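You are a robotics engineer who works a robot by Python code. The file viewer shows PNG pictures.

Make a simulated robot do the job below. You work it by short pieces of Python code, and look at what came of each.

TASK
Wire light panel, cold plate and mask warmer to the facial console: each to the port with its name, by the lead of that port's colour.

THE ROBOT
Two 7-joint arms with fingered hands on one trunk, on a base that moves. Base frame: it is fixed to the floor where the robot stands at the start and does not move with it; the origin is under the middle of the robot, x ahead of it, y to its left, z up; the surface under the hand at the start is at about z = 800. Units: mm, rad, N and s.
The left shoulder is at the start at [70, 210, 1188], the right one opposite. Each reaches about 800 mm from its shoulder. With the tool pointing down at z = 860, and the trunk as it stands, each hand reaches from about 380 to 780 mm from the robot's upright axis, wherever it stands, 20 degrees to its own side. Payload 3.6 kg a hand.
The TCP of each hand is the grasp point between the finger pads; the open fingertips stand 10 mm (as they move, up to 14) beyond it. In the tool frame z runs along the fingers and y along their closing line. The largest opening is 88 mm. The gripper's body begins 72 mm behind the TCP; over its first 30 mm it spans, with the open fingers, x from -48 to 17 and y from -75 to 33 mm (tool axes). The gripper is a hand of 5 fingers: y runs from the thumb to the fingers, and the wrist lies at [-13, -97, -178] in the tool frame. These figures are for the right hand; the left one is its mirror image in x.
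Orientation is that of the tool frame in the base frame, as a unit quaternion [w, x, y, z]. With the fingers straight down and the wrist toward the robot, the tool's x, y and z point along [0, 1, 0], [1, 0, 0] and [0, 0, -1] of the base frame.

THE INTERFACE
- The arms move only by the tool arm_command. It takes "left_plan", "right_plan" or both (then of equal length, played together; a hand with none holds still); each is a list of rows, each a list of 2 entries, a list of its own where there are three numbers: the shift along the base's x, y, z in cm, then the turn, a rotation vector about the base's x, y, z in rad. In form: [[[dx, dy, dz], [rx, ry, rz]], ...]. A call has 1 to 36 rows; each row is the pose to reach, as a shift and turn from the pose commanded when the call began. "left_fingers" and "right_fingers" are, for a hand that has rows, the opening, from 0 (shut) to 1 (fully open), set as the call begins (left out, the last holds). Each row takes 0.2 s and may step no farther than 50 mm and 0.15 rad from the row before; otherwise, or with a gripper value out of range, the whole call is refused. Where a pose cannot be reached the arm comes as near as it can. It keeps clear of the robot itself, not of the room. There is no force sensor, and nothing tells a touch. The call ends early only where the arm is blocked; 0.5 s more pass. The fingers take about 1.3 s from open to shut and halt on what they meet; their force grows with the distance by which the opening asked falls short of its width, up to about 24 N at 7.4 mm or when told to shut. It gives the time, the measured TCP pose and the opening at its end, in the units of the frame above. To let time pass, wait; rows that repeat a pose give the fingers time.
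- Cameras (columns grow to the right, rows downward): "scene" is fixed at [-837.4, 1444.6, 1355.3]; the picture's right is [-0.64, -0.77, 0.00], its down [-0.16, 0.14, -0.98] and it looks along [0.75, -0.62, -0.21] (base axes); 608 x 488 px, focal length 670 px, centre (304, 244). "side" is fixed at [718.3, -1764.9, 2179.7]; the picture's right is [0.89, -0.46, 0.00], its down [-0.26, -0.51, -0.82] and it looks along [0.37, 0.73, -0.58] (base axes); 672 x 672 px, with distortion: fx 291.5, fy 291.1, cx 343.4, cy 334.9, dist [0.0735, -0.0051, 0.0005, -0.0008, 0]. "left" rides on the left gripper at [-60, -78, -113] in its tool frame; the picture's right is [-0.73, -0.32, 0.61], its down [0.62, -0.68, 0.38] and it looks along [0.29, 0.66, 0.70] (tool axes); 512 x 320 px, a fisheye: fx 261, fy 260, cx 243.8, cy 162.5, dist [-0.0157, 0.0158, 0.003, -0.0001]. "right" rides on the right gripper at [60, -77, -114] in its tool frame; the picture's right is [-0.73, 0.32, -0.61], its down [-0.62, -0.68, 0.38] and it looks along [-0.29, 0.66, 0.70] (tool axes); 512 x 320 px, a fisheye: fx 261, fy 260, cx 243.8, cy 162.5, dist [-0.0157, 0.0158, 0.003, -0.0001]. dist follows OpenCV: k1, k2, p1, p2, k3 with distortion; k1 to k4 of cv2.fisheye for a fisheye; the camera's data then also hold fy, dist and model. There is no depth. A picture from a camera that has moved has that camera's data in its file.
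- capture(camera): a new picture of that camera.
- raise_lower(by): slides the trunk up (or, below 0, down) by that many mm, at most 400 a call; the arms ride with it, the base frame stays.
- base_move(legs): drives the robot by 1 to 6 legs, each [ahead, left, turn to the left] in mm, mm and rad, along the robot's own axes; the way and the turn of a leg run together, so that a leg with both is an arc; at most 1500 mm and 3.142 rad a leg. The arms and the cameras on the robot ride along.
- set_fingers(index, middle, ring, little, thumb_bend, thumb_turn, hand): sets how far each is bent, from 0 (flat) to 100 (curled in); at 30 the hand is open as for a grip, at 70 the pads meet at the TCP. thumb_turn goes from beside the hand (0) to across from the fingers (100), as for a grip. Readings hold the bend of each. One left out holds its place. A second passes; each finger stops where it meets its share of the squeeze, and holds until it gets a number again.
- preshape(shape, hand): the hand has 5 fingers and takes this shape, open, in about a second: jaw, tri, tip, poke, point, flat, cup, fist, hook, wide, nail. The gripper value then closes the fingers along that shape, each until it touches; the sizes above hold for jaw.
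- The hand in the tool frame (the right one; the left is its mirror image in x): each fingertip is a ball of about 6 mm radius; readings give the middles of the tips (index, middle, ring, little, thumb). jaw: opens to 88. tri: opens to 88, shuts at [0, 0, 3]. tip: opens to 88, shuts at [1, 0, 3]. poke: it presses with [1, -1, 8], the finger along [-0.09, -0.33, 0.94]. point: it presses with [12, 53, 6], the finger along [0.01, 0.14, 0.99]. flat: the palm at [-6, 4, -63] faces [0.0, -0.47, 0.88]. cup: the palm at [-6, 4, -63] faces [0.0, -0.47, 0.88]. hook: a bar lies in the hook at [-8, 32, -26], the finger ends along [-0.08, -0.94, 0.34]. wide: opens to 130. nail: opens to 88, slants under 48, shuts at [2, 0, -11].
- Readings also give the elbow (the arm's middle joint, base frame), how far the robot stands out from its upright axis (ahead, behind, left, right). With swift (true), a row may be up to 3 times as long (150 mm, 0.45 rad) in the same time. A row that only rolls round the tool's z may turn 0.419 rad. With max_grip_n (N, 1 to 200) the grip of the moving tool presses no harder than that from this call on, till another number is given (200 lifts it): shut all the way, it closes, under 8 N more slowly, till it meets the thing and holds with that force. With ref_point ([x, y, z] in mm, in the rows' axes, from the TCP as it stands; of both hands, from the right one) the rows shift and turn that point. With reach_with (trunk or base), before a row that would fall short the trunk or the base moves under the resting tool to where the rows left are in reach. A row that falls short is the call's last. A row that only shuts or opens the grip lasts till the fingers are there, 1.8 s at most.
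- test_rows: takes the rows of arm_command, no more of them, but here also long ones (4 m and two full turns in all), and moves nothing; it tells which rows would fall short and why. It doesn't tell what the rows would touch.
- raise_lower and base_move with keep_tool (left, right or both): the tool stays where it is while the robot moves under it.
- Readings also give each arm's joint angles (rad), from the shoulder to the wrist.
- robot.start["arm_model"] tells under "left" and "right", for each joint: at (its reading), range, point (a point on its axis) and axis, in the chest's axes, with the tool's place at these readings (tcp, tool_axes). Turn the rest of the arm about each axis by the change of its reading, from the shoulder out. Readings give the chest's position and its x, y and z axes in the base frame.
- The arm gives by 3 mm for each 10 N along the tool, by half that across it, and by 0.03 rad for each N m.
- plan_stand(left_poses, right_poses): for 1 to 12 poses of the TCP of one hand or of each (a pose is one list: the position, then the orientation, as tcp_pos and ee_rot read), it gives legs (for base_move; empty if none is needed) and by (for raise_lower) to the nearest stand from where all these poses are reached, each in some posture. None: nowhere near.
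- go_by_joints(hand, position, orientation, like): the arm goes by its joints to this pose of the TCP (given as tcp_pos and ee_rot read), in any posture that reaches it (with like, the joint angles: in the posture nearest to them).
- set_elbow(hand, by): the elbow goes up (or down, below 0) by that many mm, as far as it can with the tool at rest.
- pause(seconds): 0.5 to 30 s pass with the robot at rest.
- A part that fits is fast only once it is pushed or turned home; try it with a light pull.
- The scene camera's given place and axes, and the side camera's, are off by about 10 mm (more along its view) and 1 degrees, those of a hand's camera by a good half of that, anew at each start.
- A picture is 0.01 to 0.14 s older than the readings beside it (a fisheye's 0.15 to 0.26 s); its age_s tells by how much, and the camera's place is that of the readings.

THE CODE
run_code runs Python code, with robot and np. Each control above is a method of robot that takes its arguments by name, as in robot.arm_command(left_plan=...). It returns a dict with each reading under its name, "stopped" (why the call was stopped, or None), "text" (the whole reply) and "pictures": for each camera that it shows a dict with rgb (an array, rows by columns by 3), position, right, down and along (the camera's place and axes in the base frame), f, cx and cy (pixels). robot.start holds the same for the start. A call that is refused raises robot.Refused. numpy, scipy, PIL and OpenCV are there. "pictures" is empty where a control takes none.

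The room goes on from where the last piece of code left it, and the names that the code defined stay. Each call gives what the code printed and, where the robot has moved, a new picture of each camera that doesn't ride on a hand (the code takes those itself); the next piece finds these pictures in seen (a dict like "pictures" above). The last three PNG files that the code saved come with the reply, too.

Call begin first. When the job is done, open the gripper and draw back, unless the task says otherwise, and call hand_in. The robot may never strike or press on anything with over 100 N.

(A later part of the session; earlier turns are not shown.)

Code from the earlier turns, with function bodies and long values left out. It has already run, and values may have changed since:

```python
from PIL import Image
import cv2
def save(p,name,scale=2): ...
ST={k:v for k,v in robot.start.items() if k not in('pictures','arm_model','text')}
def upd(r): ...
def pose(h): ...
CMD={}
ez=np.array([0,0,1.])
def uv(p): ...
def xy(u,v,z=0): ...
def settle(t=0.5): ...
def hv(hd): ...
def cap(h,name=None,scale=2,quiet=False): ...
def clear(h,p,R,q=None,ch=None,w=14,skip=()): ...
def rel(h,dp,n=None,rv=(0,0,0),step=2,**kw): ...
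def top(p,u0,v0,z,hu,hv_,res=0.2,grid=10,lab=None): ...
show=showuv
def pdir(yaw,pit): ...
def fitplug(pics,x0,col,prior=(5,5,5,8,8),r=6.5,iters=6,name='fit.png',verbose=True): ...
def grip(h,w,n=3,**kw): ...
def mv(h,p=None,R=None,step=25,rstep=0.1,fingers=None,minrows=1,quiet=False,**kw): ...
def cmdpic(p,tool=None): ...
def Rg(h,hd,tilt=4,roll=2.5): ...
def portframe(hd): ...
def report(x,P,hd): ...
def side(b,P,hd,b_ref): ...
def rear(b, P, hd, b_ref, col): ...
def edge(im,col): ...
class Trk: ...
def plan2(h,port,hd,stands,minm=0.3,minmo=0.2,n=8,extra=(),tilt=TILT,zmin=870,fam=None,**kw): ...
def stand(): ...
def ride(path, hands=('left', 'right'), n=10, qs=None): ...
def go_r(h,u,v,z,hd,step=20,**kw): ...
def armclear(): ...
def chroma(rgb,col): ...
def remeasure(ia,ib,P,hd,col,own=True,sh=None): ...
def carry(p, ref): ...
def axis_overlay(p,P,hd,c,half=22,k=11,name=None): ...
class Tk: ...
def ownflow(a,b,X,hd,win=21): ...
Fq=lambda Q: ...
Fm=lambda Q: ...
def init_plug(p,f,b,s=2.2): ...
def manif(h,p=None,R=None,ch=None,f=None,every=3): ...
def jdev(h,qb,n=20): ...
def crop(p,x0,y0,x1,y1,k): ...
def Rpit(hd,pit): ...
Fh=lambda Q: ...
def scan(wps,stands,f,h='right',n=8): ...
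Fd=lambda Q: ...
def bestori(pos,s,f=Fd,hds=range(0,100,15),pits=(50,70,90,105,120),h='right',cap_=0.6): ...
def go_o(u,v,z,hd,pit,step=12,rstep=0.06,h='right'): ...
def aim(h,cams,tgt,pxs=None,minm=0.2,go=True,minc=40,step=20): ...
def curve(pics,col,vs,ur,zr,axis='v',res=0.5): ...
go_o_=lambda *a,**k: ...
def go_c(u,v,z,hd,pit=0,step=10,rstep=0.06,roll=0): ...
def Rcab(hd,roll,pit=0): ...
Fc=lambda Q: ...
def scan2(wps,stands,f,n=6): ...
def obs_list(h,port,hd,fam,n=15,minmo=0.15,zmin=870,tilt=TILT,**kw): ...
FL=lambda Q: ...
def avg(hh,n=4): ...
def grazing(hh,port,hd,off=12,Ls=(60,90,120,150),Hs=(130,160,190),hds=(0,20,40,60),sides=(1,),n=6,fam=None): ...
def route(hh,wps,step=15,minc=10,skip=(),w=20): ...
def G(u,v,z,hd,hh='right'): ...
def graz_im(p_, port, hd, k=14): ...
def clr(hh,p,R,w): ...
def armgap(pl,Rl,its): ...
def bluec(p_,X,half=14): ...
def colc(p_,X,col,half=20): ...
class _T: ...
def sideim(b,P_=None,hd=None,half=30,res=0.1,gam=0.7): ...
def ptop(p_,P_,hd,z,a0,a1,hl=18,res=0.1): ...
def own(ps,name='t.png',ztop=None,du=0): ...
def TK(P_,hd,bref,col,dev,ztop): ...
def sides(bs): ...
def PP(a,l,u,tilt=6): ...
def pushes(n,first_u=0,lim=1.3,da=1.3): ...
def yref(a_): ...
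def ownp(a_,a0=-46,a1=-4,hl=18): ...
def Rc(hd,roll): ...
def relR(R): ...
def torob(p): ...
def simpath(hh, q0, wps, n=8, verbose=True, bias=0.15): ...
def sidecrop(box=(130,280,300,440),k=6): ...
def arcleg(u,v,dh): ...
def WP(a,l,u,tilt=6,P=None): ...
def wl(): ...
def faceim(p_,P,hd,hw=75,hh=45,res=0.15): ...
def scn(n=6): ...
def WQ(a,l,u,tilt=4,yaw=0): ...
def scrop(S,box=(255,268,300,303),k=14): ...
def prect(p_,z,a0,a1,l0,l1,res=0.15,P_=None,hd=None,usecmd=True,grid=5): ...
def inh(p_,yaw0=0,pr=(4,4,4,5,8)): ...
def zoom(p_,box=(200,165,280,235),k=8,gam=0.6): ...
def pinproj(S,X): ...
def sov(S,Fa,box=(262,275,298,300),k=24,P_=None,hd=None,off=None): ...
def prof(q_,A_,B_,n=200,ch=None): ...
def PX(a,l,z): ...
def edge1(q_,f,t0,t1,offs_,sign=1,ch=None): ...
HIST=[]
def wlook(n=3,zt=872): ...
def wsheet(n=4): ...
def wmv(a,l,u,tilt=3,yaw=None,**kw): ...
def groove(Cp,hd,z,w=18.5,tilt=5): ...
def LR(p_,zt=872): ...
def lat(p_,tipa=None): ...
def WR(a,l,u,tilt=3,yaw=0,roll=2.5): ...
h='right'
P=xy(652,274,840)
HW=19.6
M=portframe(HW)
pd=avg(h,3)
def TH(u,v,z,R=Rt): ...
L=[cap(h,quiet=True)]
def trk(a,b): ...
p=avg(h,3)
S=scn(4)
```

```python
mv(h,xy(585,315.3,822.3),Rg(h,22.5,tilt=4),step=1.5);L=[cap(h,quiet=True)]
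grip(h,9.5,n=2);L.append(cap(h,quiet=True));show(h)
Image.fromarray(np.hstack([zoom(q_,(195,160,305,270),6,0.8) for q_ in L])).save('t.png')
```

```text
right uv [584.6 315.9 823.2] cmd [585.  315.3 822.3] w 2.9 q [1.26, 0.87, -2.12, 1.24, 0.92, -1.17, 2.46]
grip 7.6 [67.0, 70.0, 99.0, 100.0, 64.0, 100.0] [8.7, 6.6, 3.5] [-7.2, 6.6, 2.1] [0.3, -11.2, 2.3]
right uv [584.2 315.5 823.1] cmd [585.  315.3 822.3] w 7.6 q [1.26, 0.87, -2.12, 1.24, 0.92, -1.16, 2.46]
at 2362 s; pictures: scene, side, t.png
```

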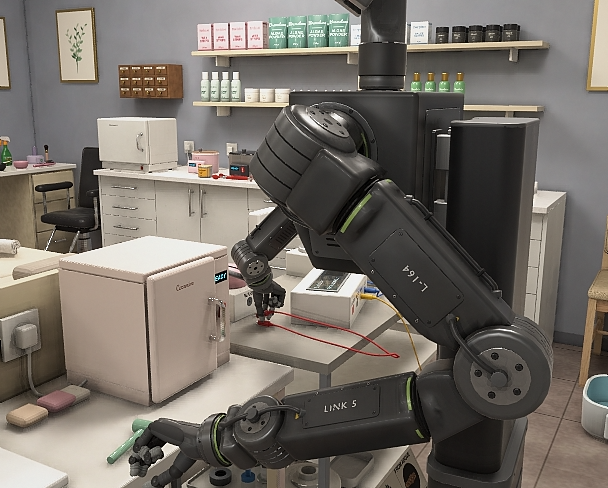

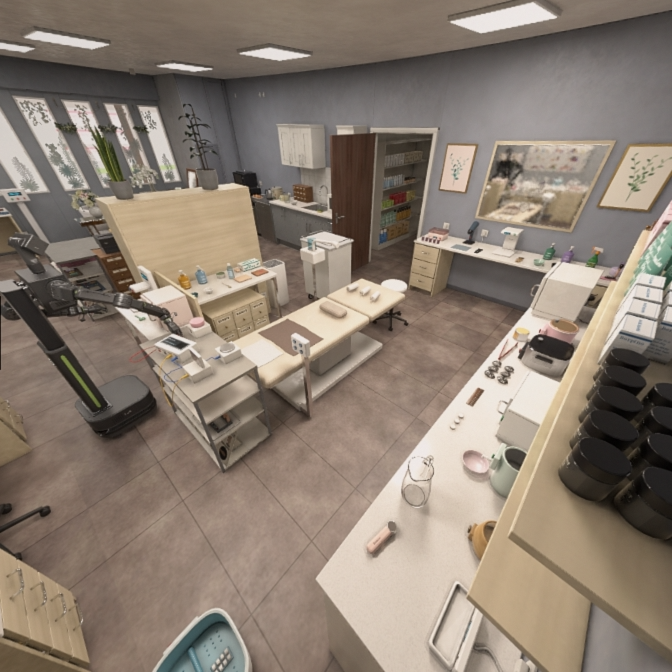

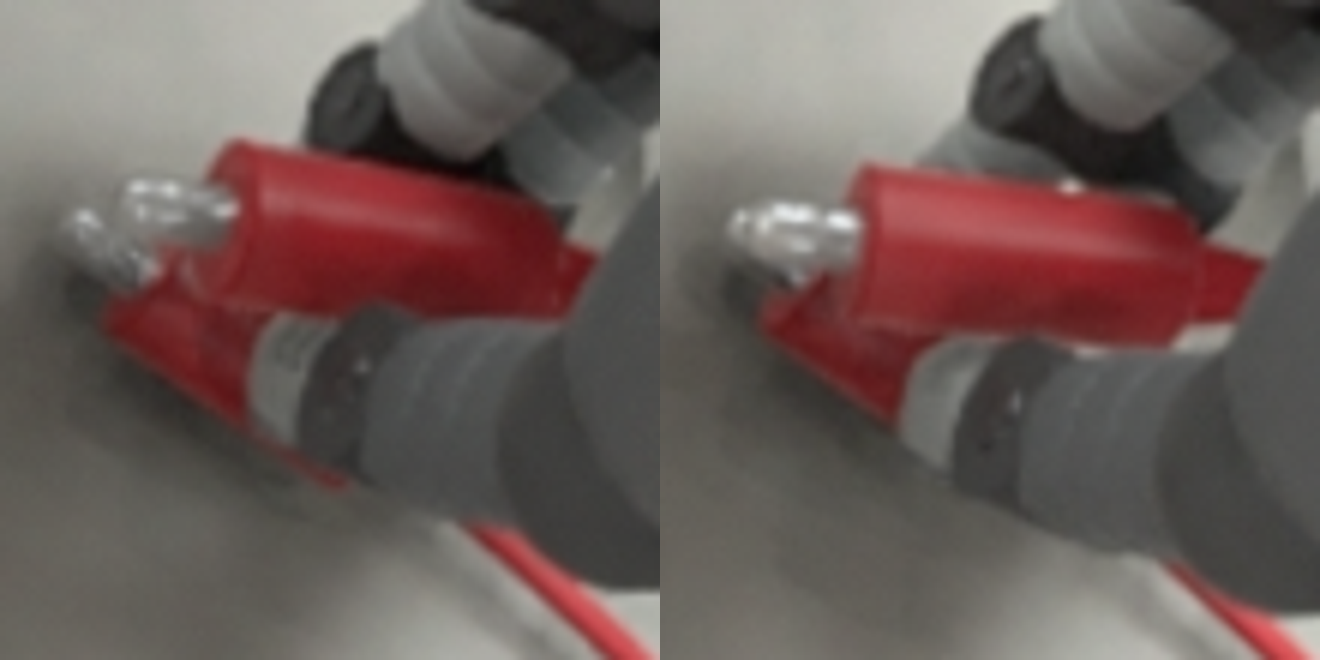

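```python
grip(h,0,n=4,max_grip_n=3);L=[cap(h,quiet=True)]
mv(h,xy(590,313,828),Rg(h,22.5,tilt=4),step=3,quiet=True)
mv(h,xy(618,298,826),Rg(h,21,tilt=4),step=3);L.append(cap(h,quiet=True));print(ST['right_bend'],np.array(ST['right_fingertips'])[[0,1,4]].tolist())
Image.fromarray(np.hstack([zoom(q_,(195,160,325,290),5,0.8) for q_ in L])).save('t.png')
S=scn(4);Image.fromarray(scrop(S,(240,290,295,335),14)).save('s.png')
```

```text
grip 0.0 [67.0, 71.0, 97.0, 98.0, 69.0, 100.0] [8.3, 3.7, 3.9] [-6.8, 5.0, 1.9] [-1.5, -12.9, 3.1]
right uv [616.8 295.4 827.6] cmd [618. 298. 826.] w 0.0 q [1.23, 0.79, -2.07, 1.0, 1.01, -1.12, 2.32]
[67.0, 71.0, 98.0, 100.0, 68.0, 100.0] [[8.3, 3.7, 3.9], [-6.8, 5.0, 1.9], [-0.5, -12.8, 3.3]]
at 2367 s; pictures: scene, side, t.png, s.png
```

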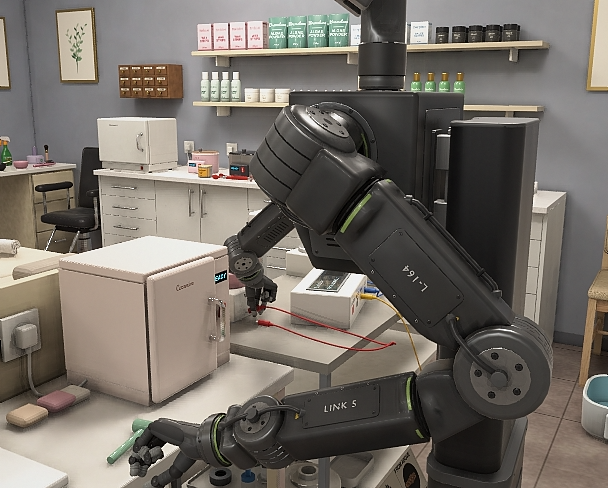

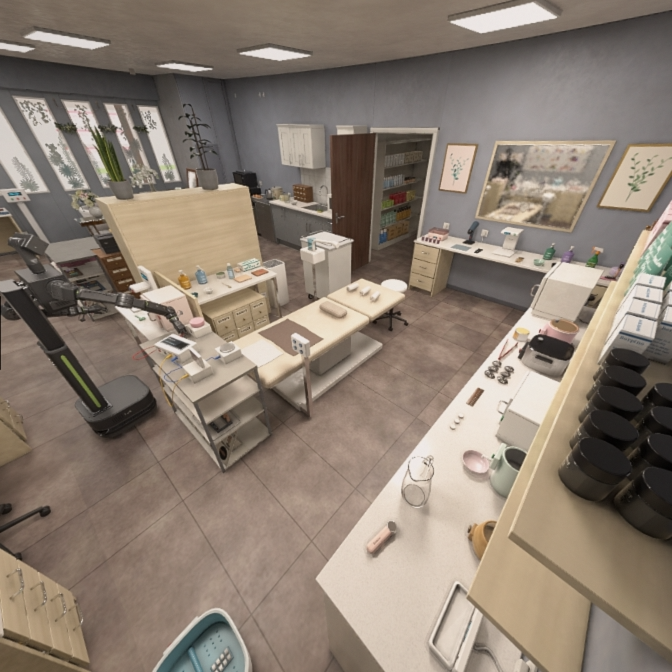

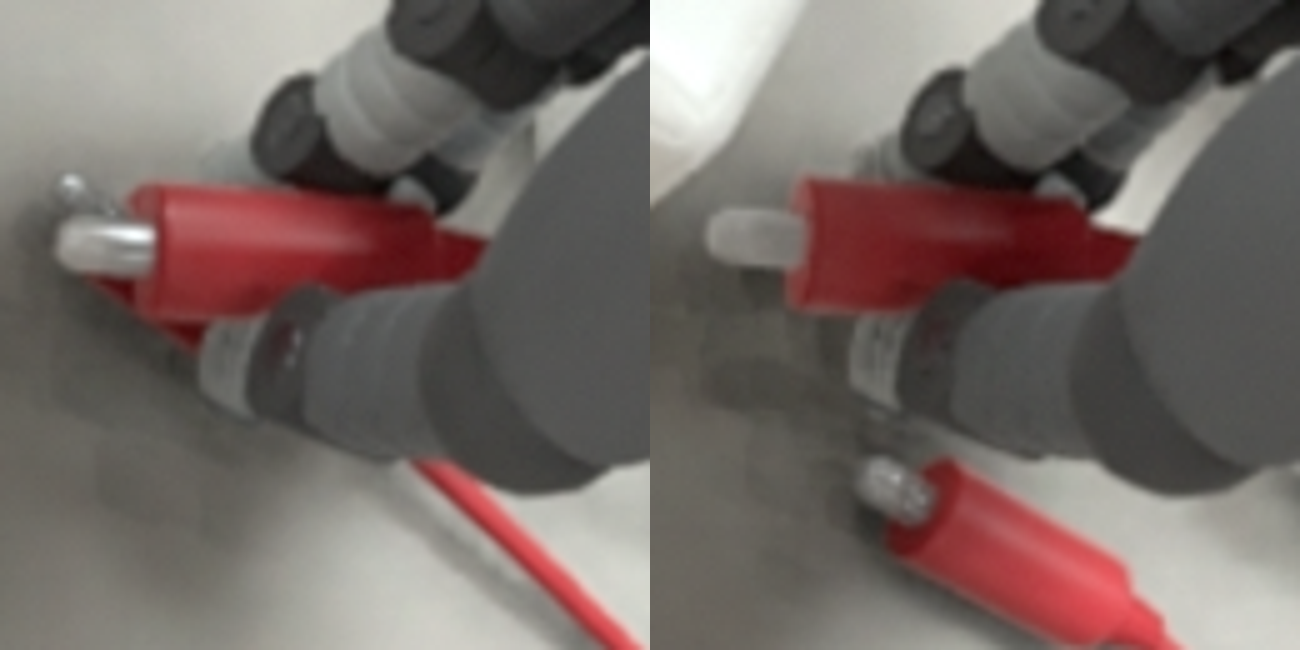

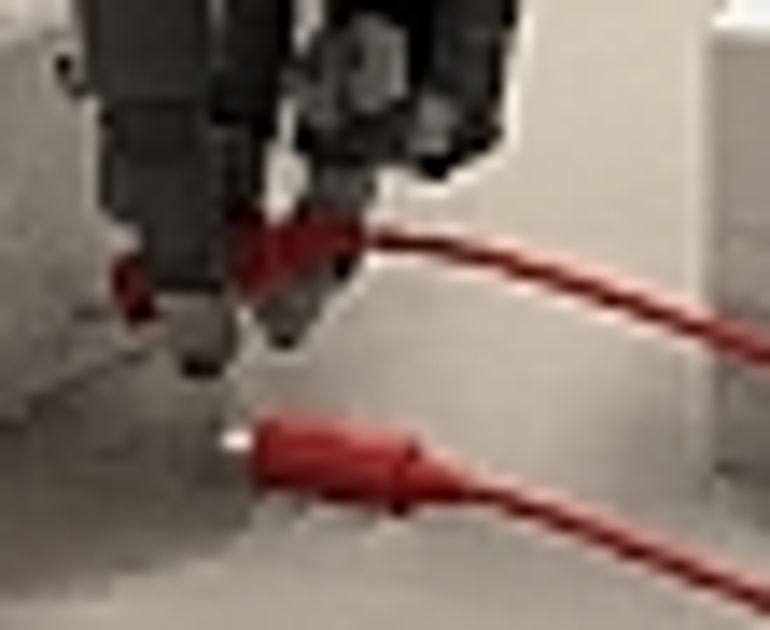

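```python
mv(h,xy(617,297,811),Rg(h,21,tilt=4),step=3);L=[cap(h,quiet=True)]
grip(h,13,n=3);L.append(cap(h,quiet=True))
grip(h,20,n=3);settle();L.append(cap(h,quiet=True))
Image.fromarray(np.hstack([zoom(q_,(195,160,325,290),4,0.8) for q_ in L])).save('t.png')
```

```text
right uv [615.3 297.3 812.4] cmd [617. 297. 811.] w 0.0 q [1.19, 0.76, -2.06, 0.94, 1.01, -1.09, 2.31]
grip 12.2 [64.0, 63.0, 95.0, 96.0, 65.0, 100.0] [6.7, 12.8, 2.2] [-8.3, 13.0, 4.0] [0.5, -12.5, 3.2]
grip 21.5 [61.0, 60.0, 95.0, 96.0, 60.0, 100.0] [7.4, 15.3, 3.2] [-8.2, 16.0, 3.7] [-0.7, -16.7, 2.6]
at 2372 s; pictures: scene, side, t.png
```

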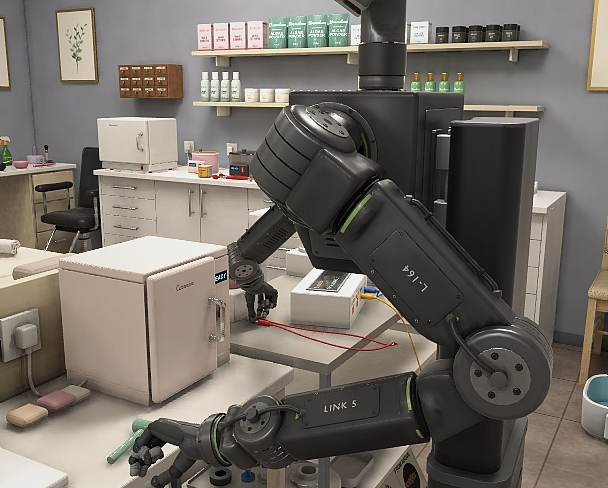

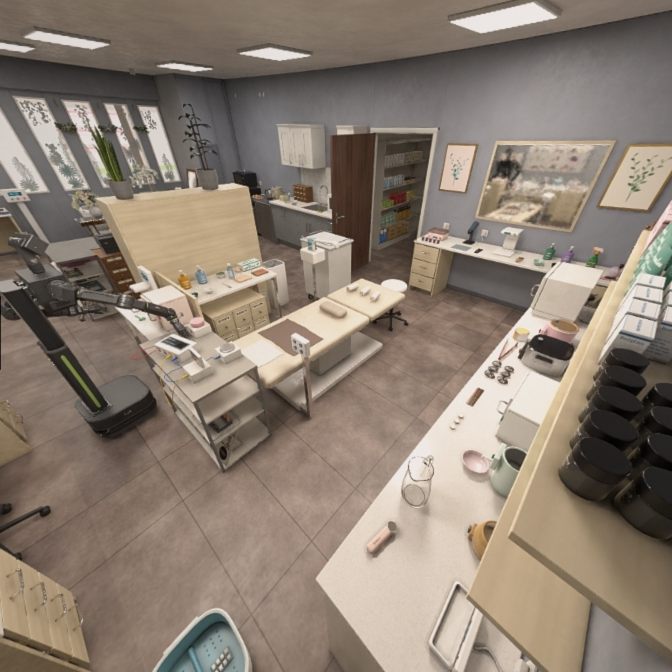

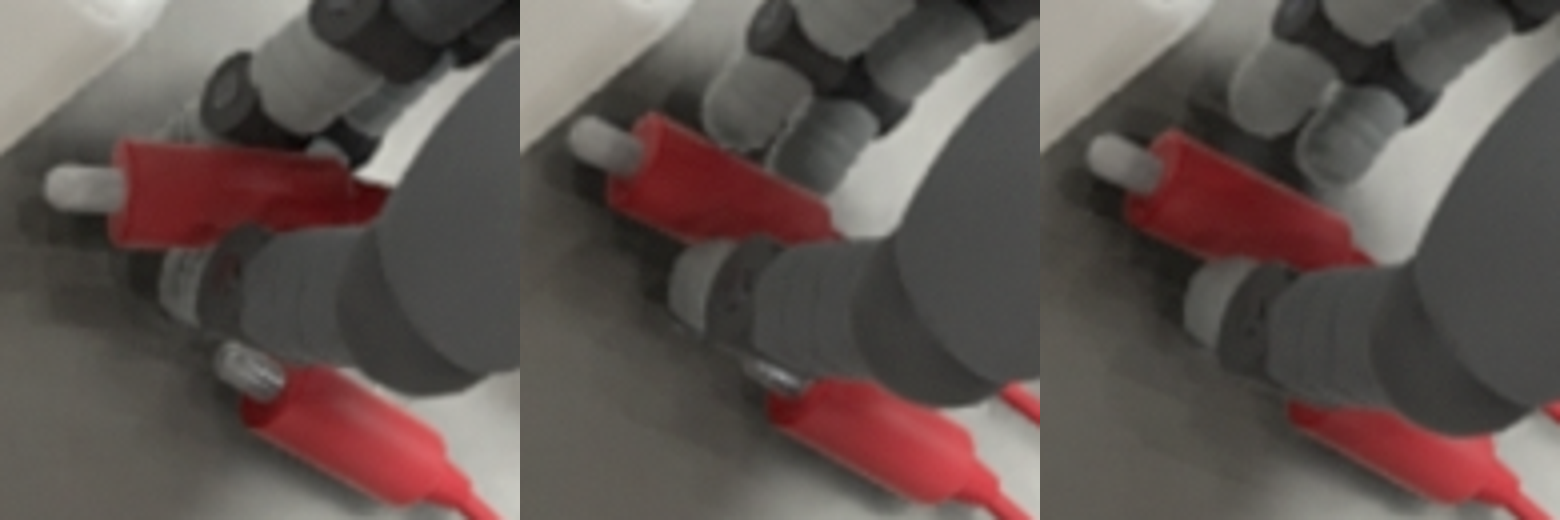

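```python
p=avg(h,2);p['cmd']=CMD[h];q_=cmdpic(p)
xA=fitplug([q_],list(xy(634,301,806.5))+[21,0],'red',prior=(8,8,.01,10,.01),name='a.png')
grip(h,25,n=2)
gR=Rg(h,xA[3],tilt=4);gp=xA[:3]-hv(xA[3])*17;gp[2]=811.5
mv(h,gp,gR,step=1.5);settle()
p=avg(h,2);p['cmd']=CMD[h];q_=cmdpic(p)
xA=fitplug([q_],xA,'red',prior=(8,8,.01,10,.01),name='a.png');print('F in tool',CMD[h][1].T@(xA[:3]-CMD[h][0]))
Image.fromarray(zoom(p,(180,150,320,290),5,0.8)).save('t.png')
```

```text
plug F uv [632.3 303.2 806.5] yaw 31.8 pitch 0.0 r 6.69 n [28] rms 0.19
grip 24.4 [59.0, 59.0, 95.0, 96.0, 59.0, 100.0] [6.9, 18.2, 3.2] [-8.3, 18.5, 4.7] [0.0, -19.0, 2.0]
right uv [612.9 300.5 810.6] cmd [615.6 300.2 811.5] w 24.7 q [1.23, 0.82, -2.13, 1.06, 0.91, -0.99, 2.3]
plug F uv [631.9 307.5 806.5] yaw 29.2 pitch 0.0 r 6.79 n [29] rms 0.11
F in tool [17.  -4.5  6. ]
at 2375 s; pictures: scene, side, a.png, t.png
```

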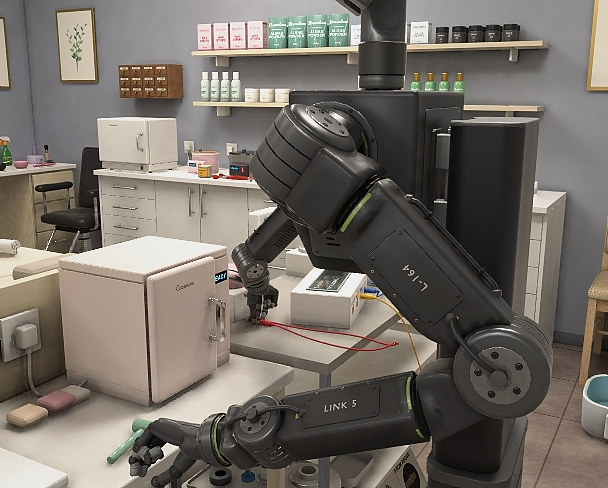

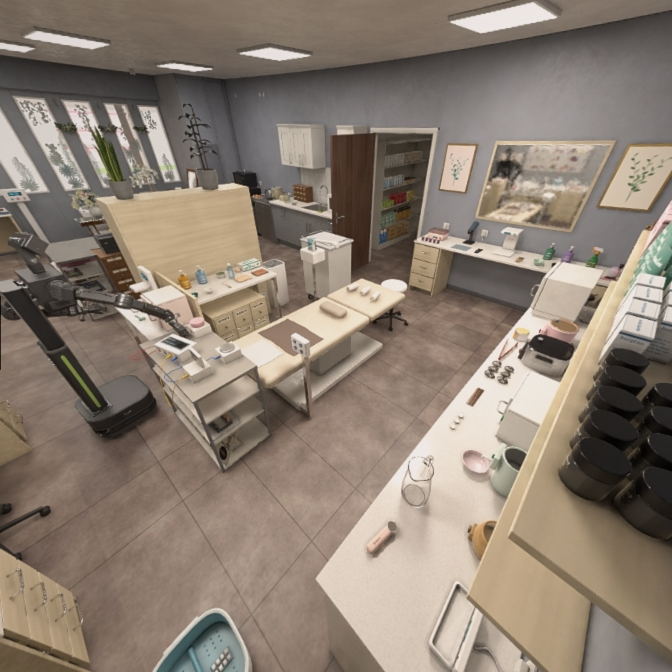

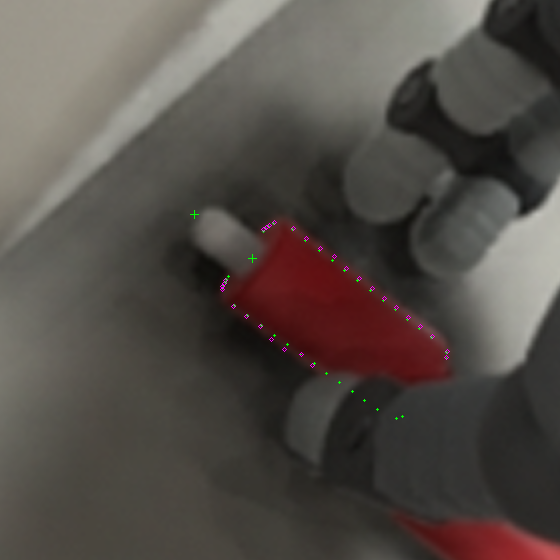

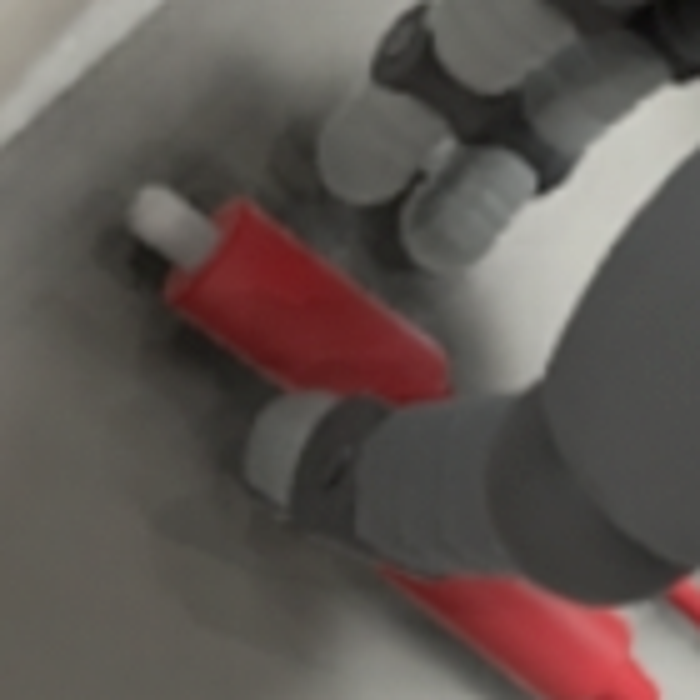

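```python
mv(h,xy(615.3,301,811),Rg(h,27,tilt=4),step=1.5,quiet=True)
mv(h,xy(615.3,301,808.7),Rg(h,27,tilt=4),step=1.2)
grip(h,0,n=8,max_grip_n=9)
pa=avg(h,2);pa['cmd']=CMD[h];pa['st']=dict(ST);zpick=pose(h)[0][2];print('z',zpick)
xa=fitplug([cmdpic(pa,pa['tool'])],xA,'red',prior=(8,8,.01,10,.01),name=None)
rel(h,ez*5,n=2)
mv(h,xy(608,292,832),Rg(h,23,tilt=4),step=5,quiet=True)
mv(h,*WQ(-45,-1,3.8,4),step=4)
pb=avg(h,3);pb['cmd']=CMD[h];pb['st']=dict(ST);inh(pa);inh(pb)
print(trk(pa,pb))
S=scn(6);S45=S
Image.fromarray(np.hstack([zoom(q_,(195,160,305,270),6,0.8) for q_ in (pa,pb)])).save('t.png')
Image.fromarray(scrop(S,(240,285,285,320),20)).save('s.png')
```

```text
right uv [614.4 301.3 811. ] cmd [615.3 301.  808.7] w 25.3 q [1.21, 0.79, -2.1, 1.01, 0.96, -1.03, 2.31]
grip 8.8 [68.0, 68.0, 100.0, 100.0, 64.0, 100.0] [7.0, 9.3, 3.0] [-7.5, 8.1, 2.9] [-0.3, -12.9, 1.7]
z 810.9
plug F uv [631.3 303.8 806.5] yaw 25.9 pitch 0.0 r 6.86 n [25] rms 0.19
right uv [604.9 274.7 844.1] cmd [607.  274.5 843.8] w 8.8 q [1.27, 0.87, -2.06, 1.07, 1.01, -1.14, 2.31]
F [17.7 -2.6  3.5] y0 -2.1 dir [0.995, 0.035, 0.091] finger yaw 4.7 w 8.8
   F (ahead,left,up) [-20.1  30.5 -33.6] tip [-10.2  31.5 -33.8] yaw err 5.3 pitch -1.1
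F [15.6 -1.   5.5] y0 -2.1 dir [0.997, -0.06, -0.037] finger yaw 5.0 w 8.8
   F (ahead,left,up) [-29.1  -0.2  -0.6] tip [-19.2   0.5   0.4] yaw err 3.7 pitch 6.0
[None, None]
at 2382 s; pictures: scene, side, fit.png, t.png, s.png
```

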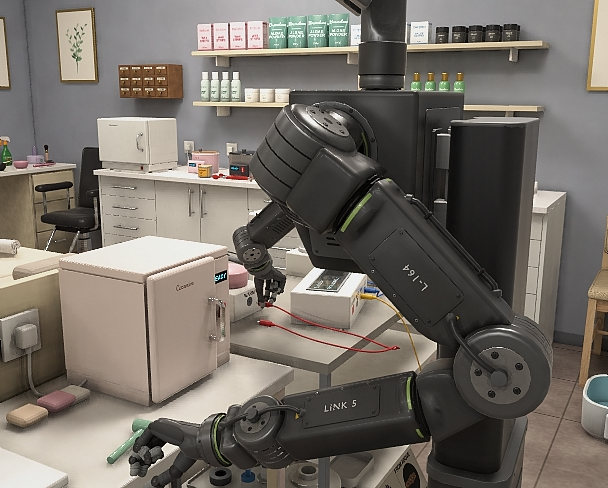

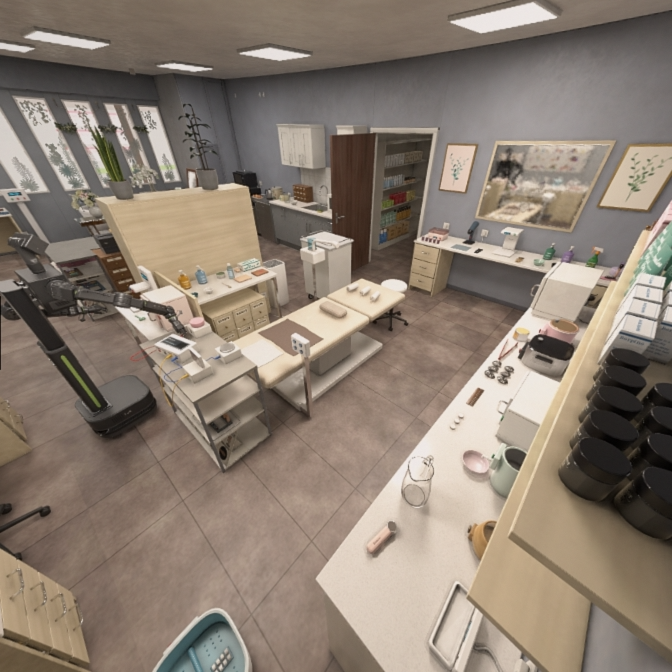

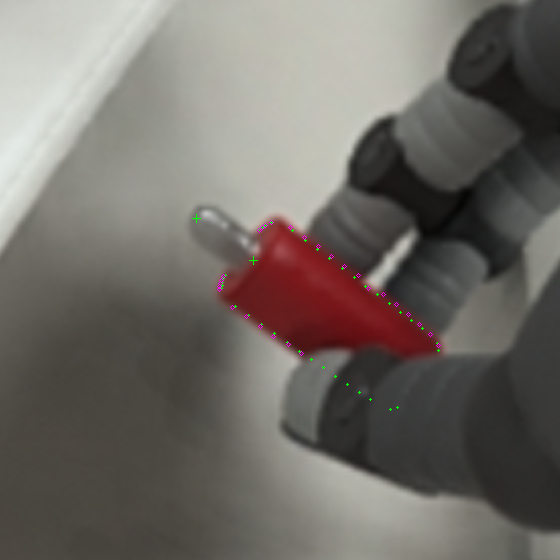

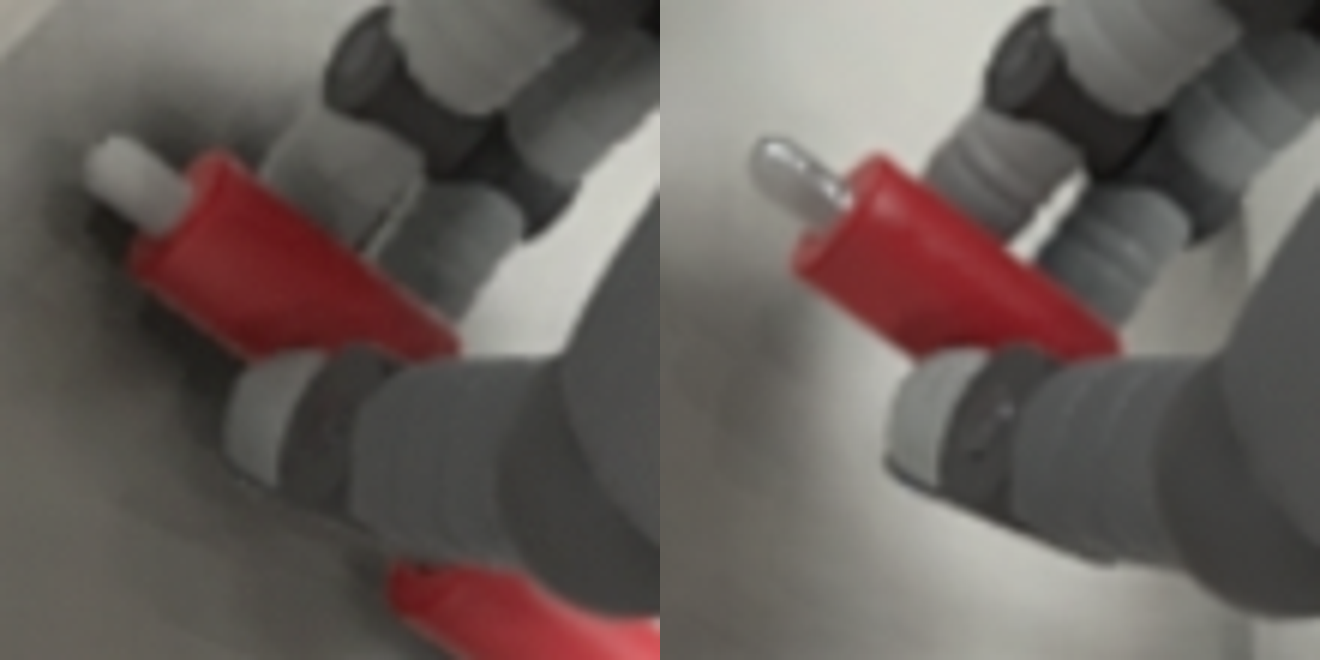

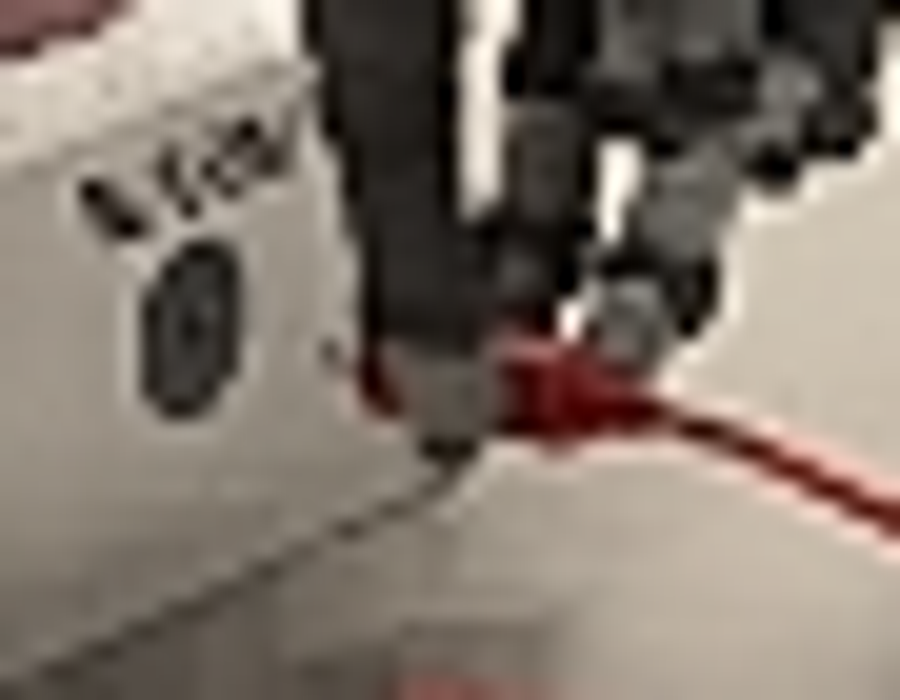

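```python
from scipy.ndimage import gaussian_filter
def sil(S,box,pts,ss=8):
    m=np.zeros(((box[3]-box[1])*ss,(box[2]-box[0])*ss),np.uint8)
    for X in pts:
        q=(pinproj(S,X)+SO-np.array(box[:2])+0.5)*ss-0.5
        cv2.fillConvexPoly(m,cv2.convexHull((q*16).astype(np.int32)),255,cv2.LINE_AA,4)
    return cv2.resize(m.astype(np.float32)/255,(box[2]-box[0],box[3]-box[1]),interpolation=cv2.INTER_AREA)
def ring(C,hd,r,pit=0):
    t=np.linspace(0,2*np.pi,32,endpoint=False);d=pdir(hd,pit);e1=hv(hd+90);e2=np.cross(d,e1)
    return C+r*(np.cos(t)[:,None]*e1+np.sin(t)[:,None]*e2)
def sport(S,P_,hd,off0=(-3,-3),srch=2.5):
    global SO
    q0=pinproj(S,P_)[0]+off0;box=(int(q0[0])-5,int(q0[1])-5,int(q0[0])+6,int(q0[1])+8)
    g=S['rgb'][box[1]:box[3],box[0]:box[2]].mean(2);best=None
    for it,(c,st_,n_) in enumerate([(np.array(off0,float),0.5,int(srch*2)),(None,0.1,5),(None,0.03,3)]):
        c=best[1] if c is None else c
        for dx in np.arange(-n_,n_+1)*st_:
            for dy in np.arange(-n_,n_+1)*st_:
                SO=c+[dx,dy];m=gaussian_filter(sil(S,box,[ring(P_,hd,11.5)]),0.35);w=gaussian_filter(m,0.8)>0.04
                r=np.corrcoef(m[w],g[w])[0,1]
                if best is None or r<best[0]:best=(r,SO.copy())
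    SO=best[1];print('port offset',SO,'corr %.3f'%best[0]);return SO
print(pinproj(S45,P),pinproj(S45,PX(-70,0,840)),pinproj(S45,PX(0,10,840)),pinproj(S45,PX(0,0,850)))
SO=sport(S45,P,HW,off0=np.array([249.05,301.05])-pinproj(S45,P)[0],srch=1)
def sfit(S,P_,hd,Fa,l=0,show_=True,name='s.png'):
    M_=portframe(hd);c=pinproj(S,P_+M_.T@[Fa-20,0,0])[0]+SO;box=(int(c[0])-14,int(c[1])-8,int(c[0])+13,int(c[1])+9)
    im=S['rgb'][box[1]:box[3],box[0]:box[2]].astype(float)
    red=im[...,0]-0.5*(im[...,1]+im[...,2])*1.13;red=np.clip(red-4,0,None)/(im[...,0]+25)
    rows=np.arange(box[1],box[3]);out=[]
    A=np.linspace(Fa+12,Fa-45,60);Q=pinproj(S,P_+(M_.T@np.stack([A,A*0+l,A*0])).T)+SO;k=(pinproj(S,P_+ez)-pinproj(S,P_))[0,1]
    for j in range(box[2]-box[0]):
        col=box[0]+j;a_=np.interp(col,Q[:,0],A);r0=np.interp(col,Q[:,0],Q[:,1]);w=red[:,j]*(abs(rows-r0)<4.5)
        if w.sum()>0.5 and Fa-41<a_<Fa+3:out.append((round(a_-Fa),round(float(((w*rows).sum()/w.sum()-r0)/k),1),round(float(w.sum()),1)))
    print('x from F, height err, weight:',out)
    ov=scrop(S,box,30).copy()
    for a_,r_,c_ in ((Fa,6.5,(0,255,0)),(Fa-30,6.5,(0,255,0)),(Fa-40,2.5,(0,255,0)),(Fa+9,2,(0,255,255)),(0,11.5,(0,255,255))):
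        for u_,v_ in (pinproj(S,ring(P_+M_.T@[a_,l,0],hd,r_))+SO-np.array(box[:2])+0.5)*30:cv2.circle(ov,(int(u_),int(v_)),2,c_,-1)
    if name:Image.fromarray(ov).save(name)
    return ov
_=sfit(S45,P,HW,-31)
HIST.append(pb);print(LR(pb));lat(pb)
```

```text
[[256.6 304.7]] [[279.6 309. ]] [[254.3 305.7]] [[256.5 300.9]]
port offset [-7.4 -3.7] corr -0.957
x from F, height err, weight: [(1, -2.9, 0.7), (-18, 0.8, 1.6), (-21, 1.2, 2.9), (-24, 1.6, 2.9), (-27, 0.4, 2.6), (-30, 1.4, 2.5), (-33, 1.1, 1.8), (-36, 0.9, 1.6), (-39, 0.8, 1.0)]
(np.float64(2.452261306532664), np.float64(63.36683417085427), np.float64(-70.22110552763819), array([  7.8,  82.8, 110.9]))
   L 63.4 R -70.2 port -1.6 tip 0.0 -> err 1.6 (+ = left/low)  slope -0.2 deg width 16.5
at 2382 s; pictures: s.png
```

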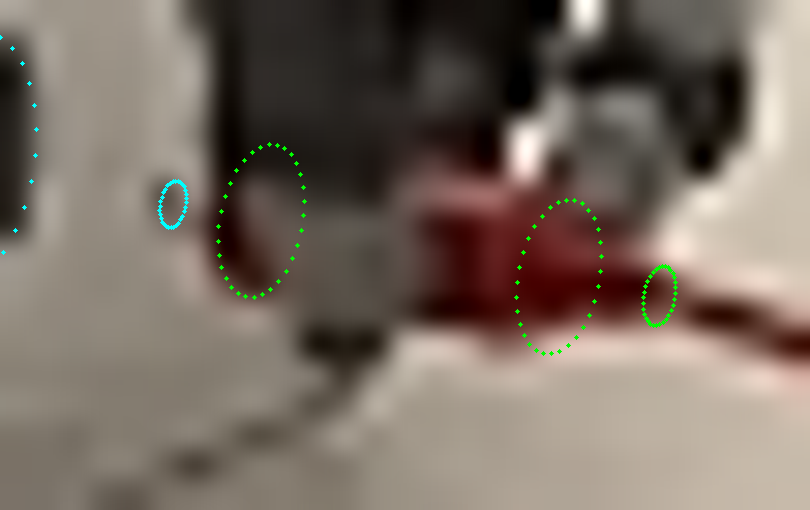

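```python
def look(Fa=None):
    p_=avg(h,3);p_['cmd']=CMD[h];p_['st']=dict(ST);HIST.append(p_);q_=cmdpic(p_);c=M@(CMD[h][0]-P)
    fa,le,re,_=LR(p_);ch=chroma(p_['rgb'],'red')
    ra=edge1(q_,lambda t,o:PX(t,c[1]+o,843),c[0]-22,c[0]-4,(-5,-6),1,ch)
    print('cmd',c.round(1),'read',(M@(pose(h)[0]-P)).round(1),'face %.1f rear-face %.1f TCP-face %.1f'%(fa,fa-ra,fa-c[0]),'w',ST[h+'_width'],ST[h+'_bend'])
    try:lat(p_)
    except Exception as e:print('lat',e)
    S=scn(5);p_['S']=S;ov=sfit(S,P,HW,Fa if Fa is not None else c[0]+17-fa-1)
    Image.fromarray(np.hstack([cv2.resize(ov,(972,612)),zoom(p_,(195,160,297,262),6,0.8)])).save('s.png');return p_
mv(h,*WQ(-31,-3.1,3.1,4),step=2.5,quiet=True)
pc=look()
```

```text
cmd [-31.   -3.1   3.1] read [-32.   -3.7   2.3] face 1.5 rear-face 45.6 TCP-face 32.5 w 8.5 [67.0, 67.0, 100.0, 100.0, 64.0, 100.0]
   L 67.1 R -69.1 port 1.4 tip -1.4 -> err -2.8 (+ = left/low)  slope 0.3 deg width 16.4
x from F, height err, weight: [(2, -3.4, 1.0), (-17, 1.6, 0.5), (-20, -0.3, 2.2), (-23, -0.3, 2.5), (-26, -1.9, 2.1), (-29, -0.1, 2.8), (-32, 0.7, 1.8), (-35, 0.2, 1.5), (-38, 0.3, 1.2)]
at 2384 s; pictures: scene, side, s.png
```

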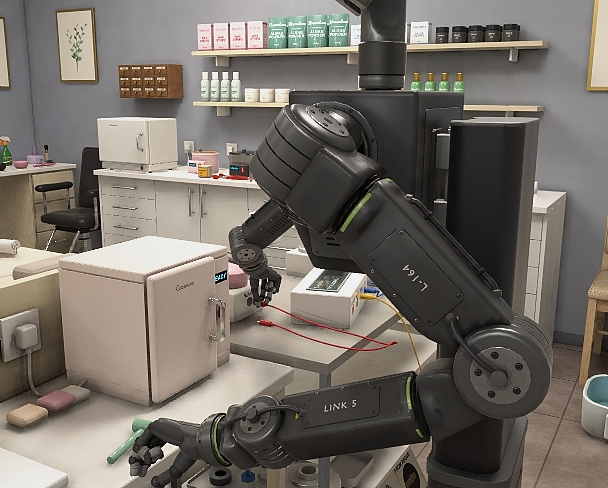

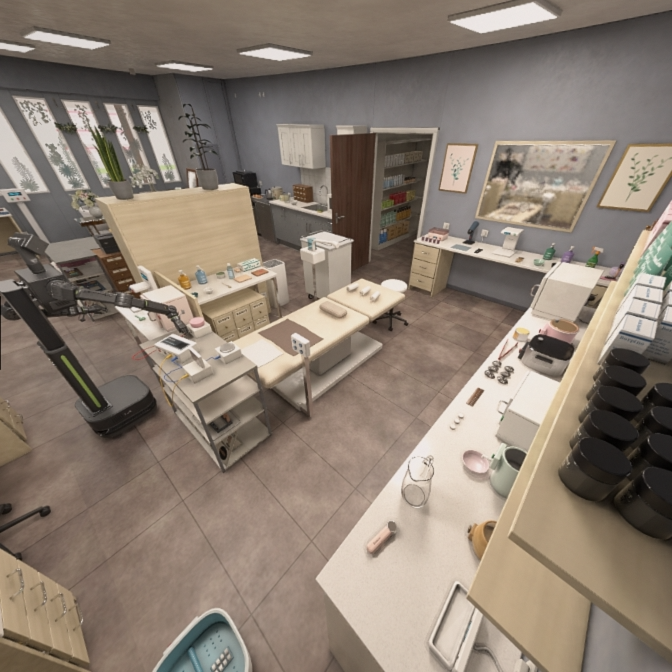

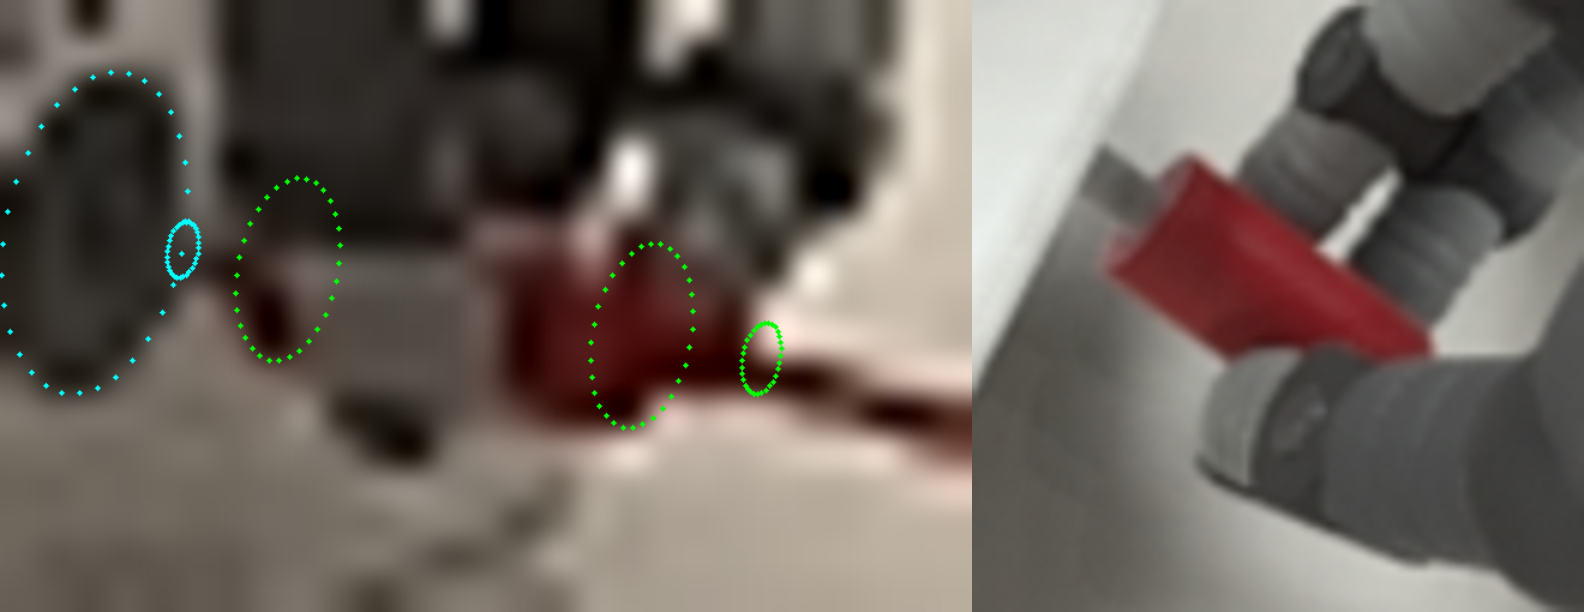

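```python
Image.fromarray(np.vstack([prect(p_,872,-6,20,-80,80,res=0.125) for p_ in (pd,pb,pc)])).save('t.png')
for p_ in (pd,pb,pc):
    q_=cmdpic(p_);ts=np.linspace(58,72,29)
    pr=np.mean([prof(q_,PX(o,58,872),PX(o,72,872)) for o in (6,9,12,15)],0)
    print(np.interp(ts,np.linspace(58,72,len(pr)),pr).round().astype(int).tolist())
```

```text
[241, 241, 241, 241, 235, 224, 219, 215, 210, 210, 204, 195, 180, 170, 162, 157, 157, 152, 139, 125, 123, 124, 123, 124, 119, 104, 102, 102, 101]
[237, 238, 238, 235, 232, 229, 224, 219, 220, 213, 203, 187, 177, 164, 161, 160, 157, 154, 154, 154, 154, 153, 153, 153, 150, 147, 142, 136, 125]
[250, 250, 250, 250, 249, 242, 232, 228, 224, 219, 218, 212, 203, 185, 175, 168, 167, 165, 151, 133, 132, 133, 133, 124, 111, 110, 108, 103, 90]
at 2384 s; pictures: t.png
```

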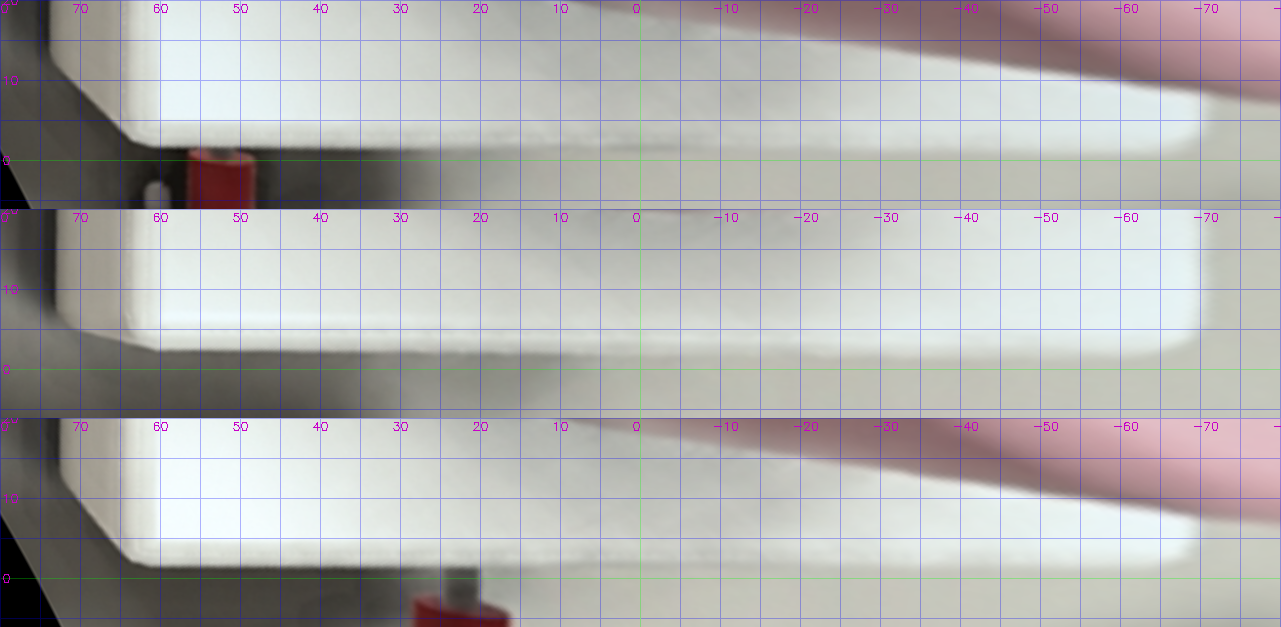

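```python
def LR(p_,zt=872):
    q_=cmdpic(p_,p_['cmd'])
    fa=edge1(q_,lambda t,o:PX(t,o,zt),-8,12,(44,48,52,56))
    le=edge1(q_,lambda t,o:PX(o,t,zt),59,68,(fa+9,fa+12,fa+15,fa+18),-1)
    re=edge1(q_,lambda t,o:PX(o,t,zt),-78,-60,(fa+4.5,fa+5.2))-0.5
    return fa,le,re,M@(q_['position']-P)
for p_ in (pd,pb,pc):print(np.round(LR(p_)[:3],1))
lat(pb);lat(pc)
mv(h,*WQ(-26.8,-2.5,3.7,4),step=2,quiet=True)
pe=look()
```

```text
[  1.6  63.9 -71.1]
[  2.5  63.4 -70.5]
[  1.5  64.4 -69.8]
   L 63.4 R -70.5 port -1.7 tip 0.0 -> err 1.7 (+ = left/low)  slope -0.2 deg width 16.5
   L 64.4 R -69.8 port -0.8 tip -1.4 -> err -0.6 (+ = left/low)  slope 0.3 deg width 16.4
cmd [-26.8  -2.5   3.7] read [-27.9  -1.7   3.5] face 2.9 rear-face 42.1 TCP-face 29.7 w 8.2 [67.0, 67.0, 100.0, 100.0, 64.0, 100.0]
   L 64.4 R -61.6 port 1.9 tip -1.3 -> err -3.3 (+ = left/low)  slope 0.1 deg width 16.5
x from F, height err, weight: [(2, -2.5, 1.0), (-17, 0.5, 0.8), (-20, -0.0, 2.5), (-23, 0.4, 2.7), (-26, -1.4, 2.6), (-29, 0.5, 2.5), (-32, 0.6, 2.0), (-35, 0.1, 1.8), (-38, 0.0, 1.3), (-41, -1.4, 0.6)]
at 2385 s; pictures: scene, side, s.png
```

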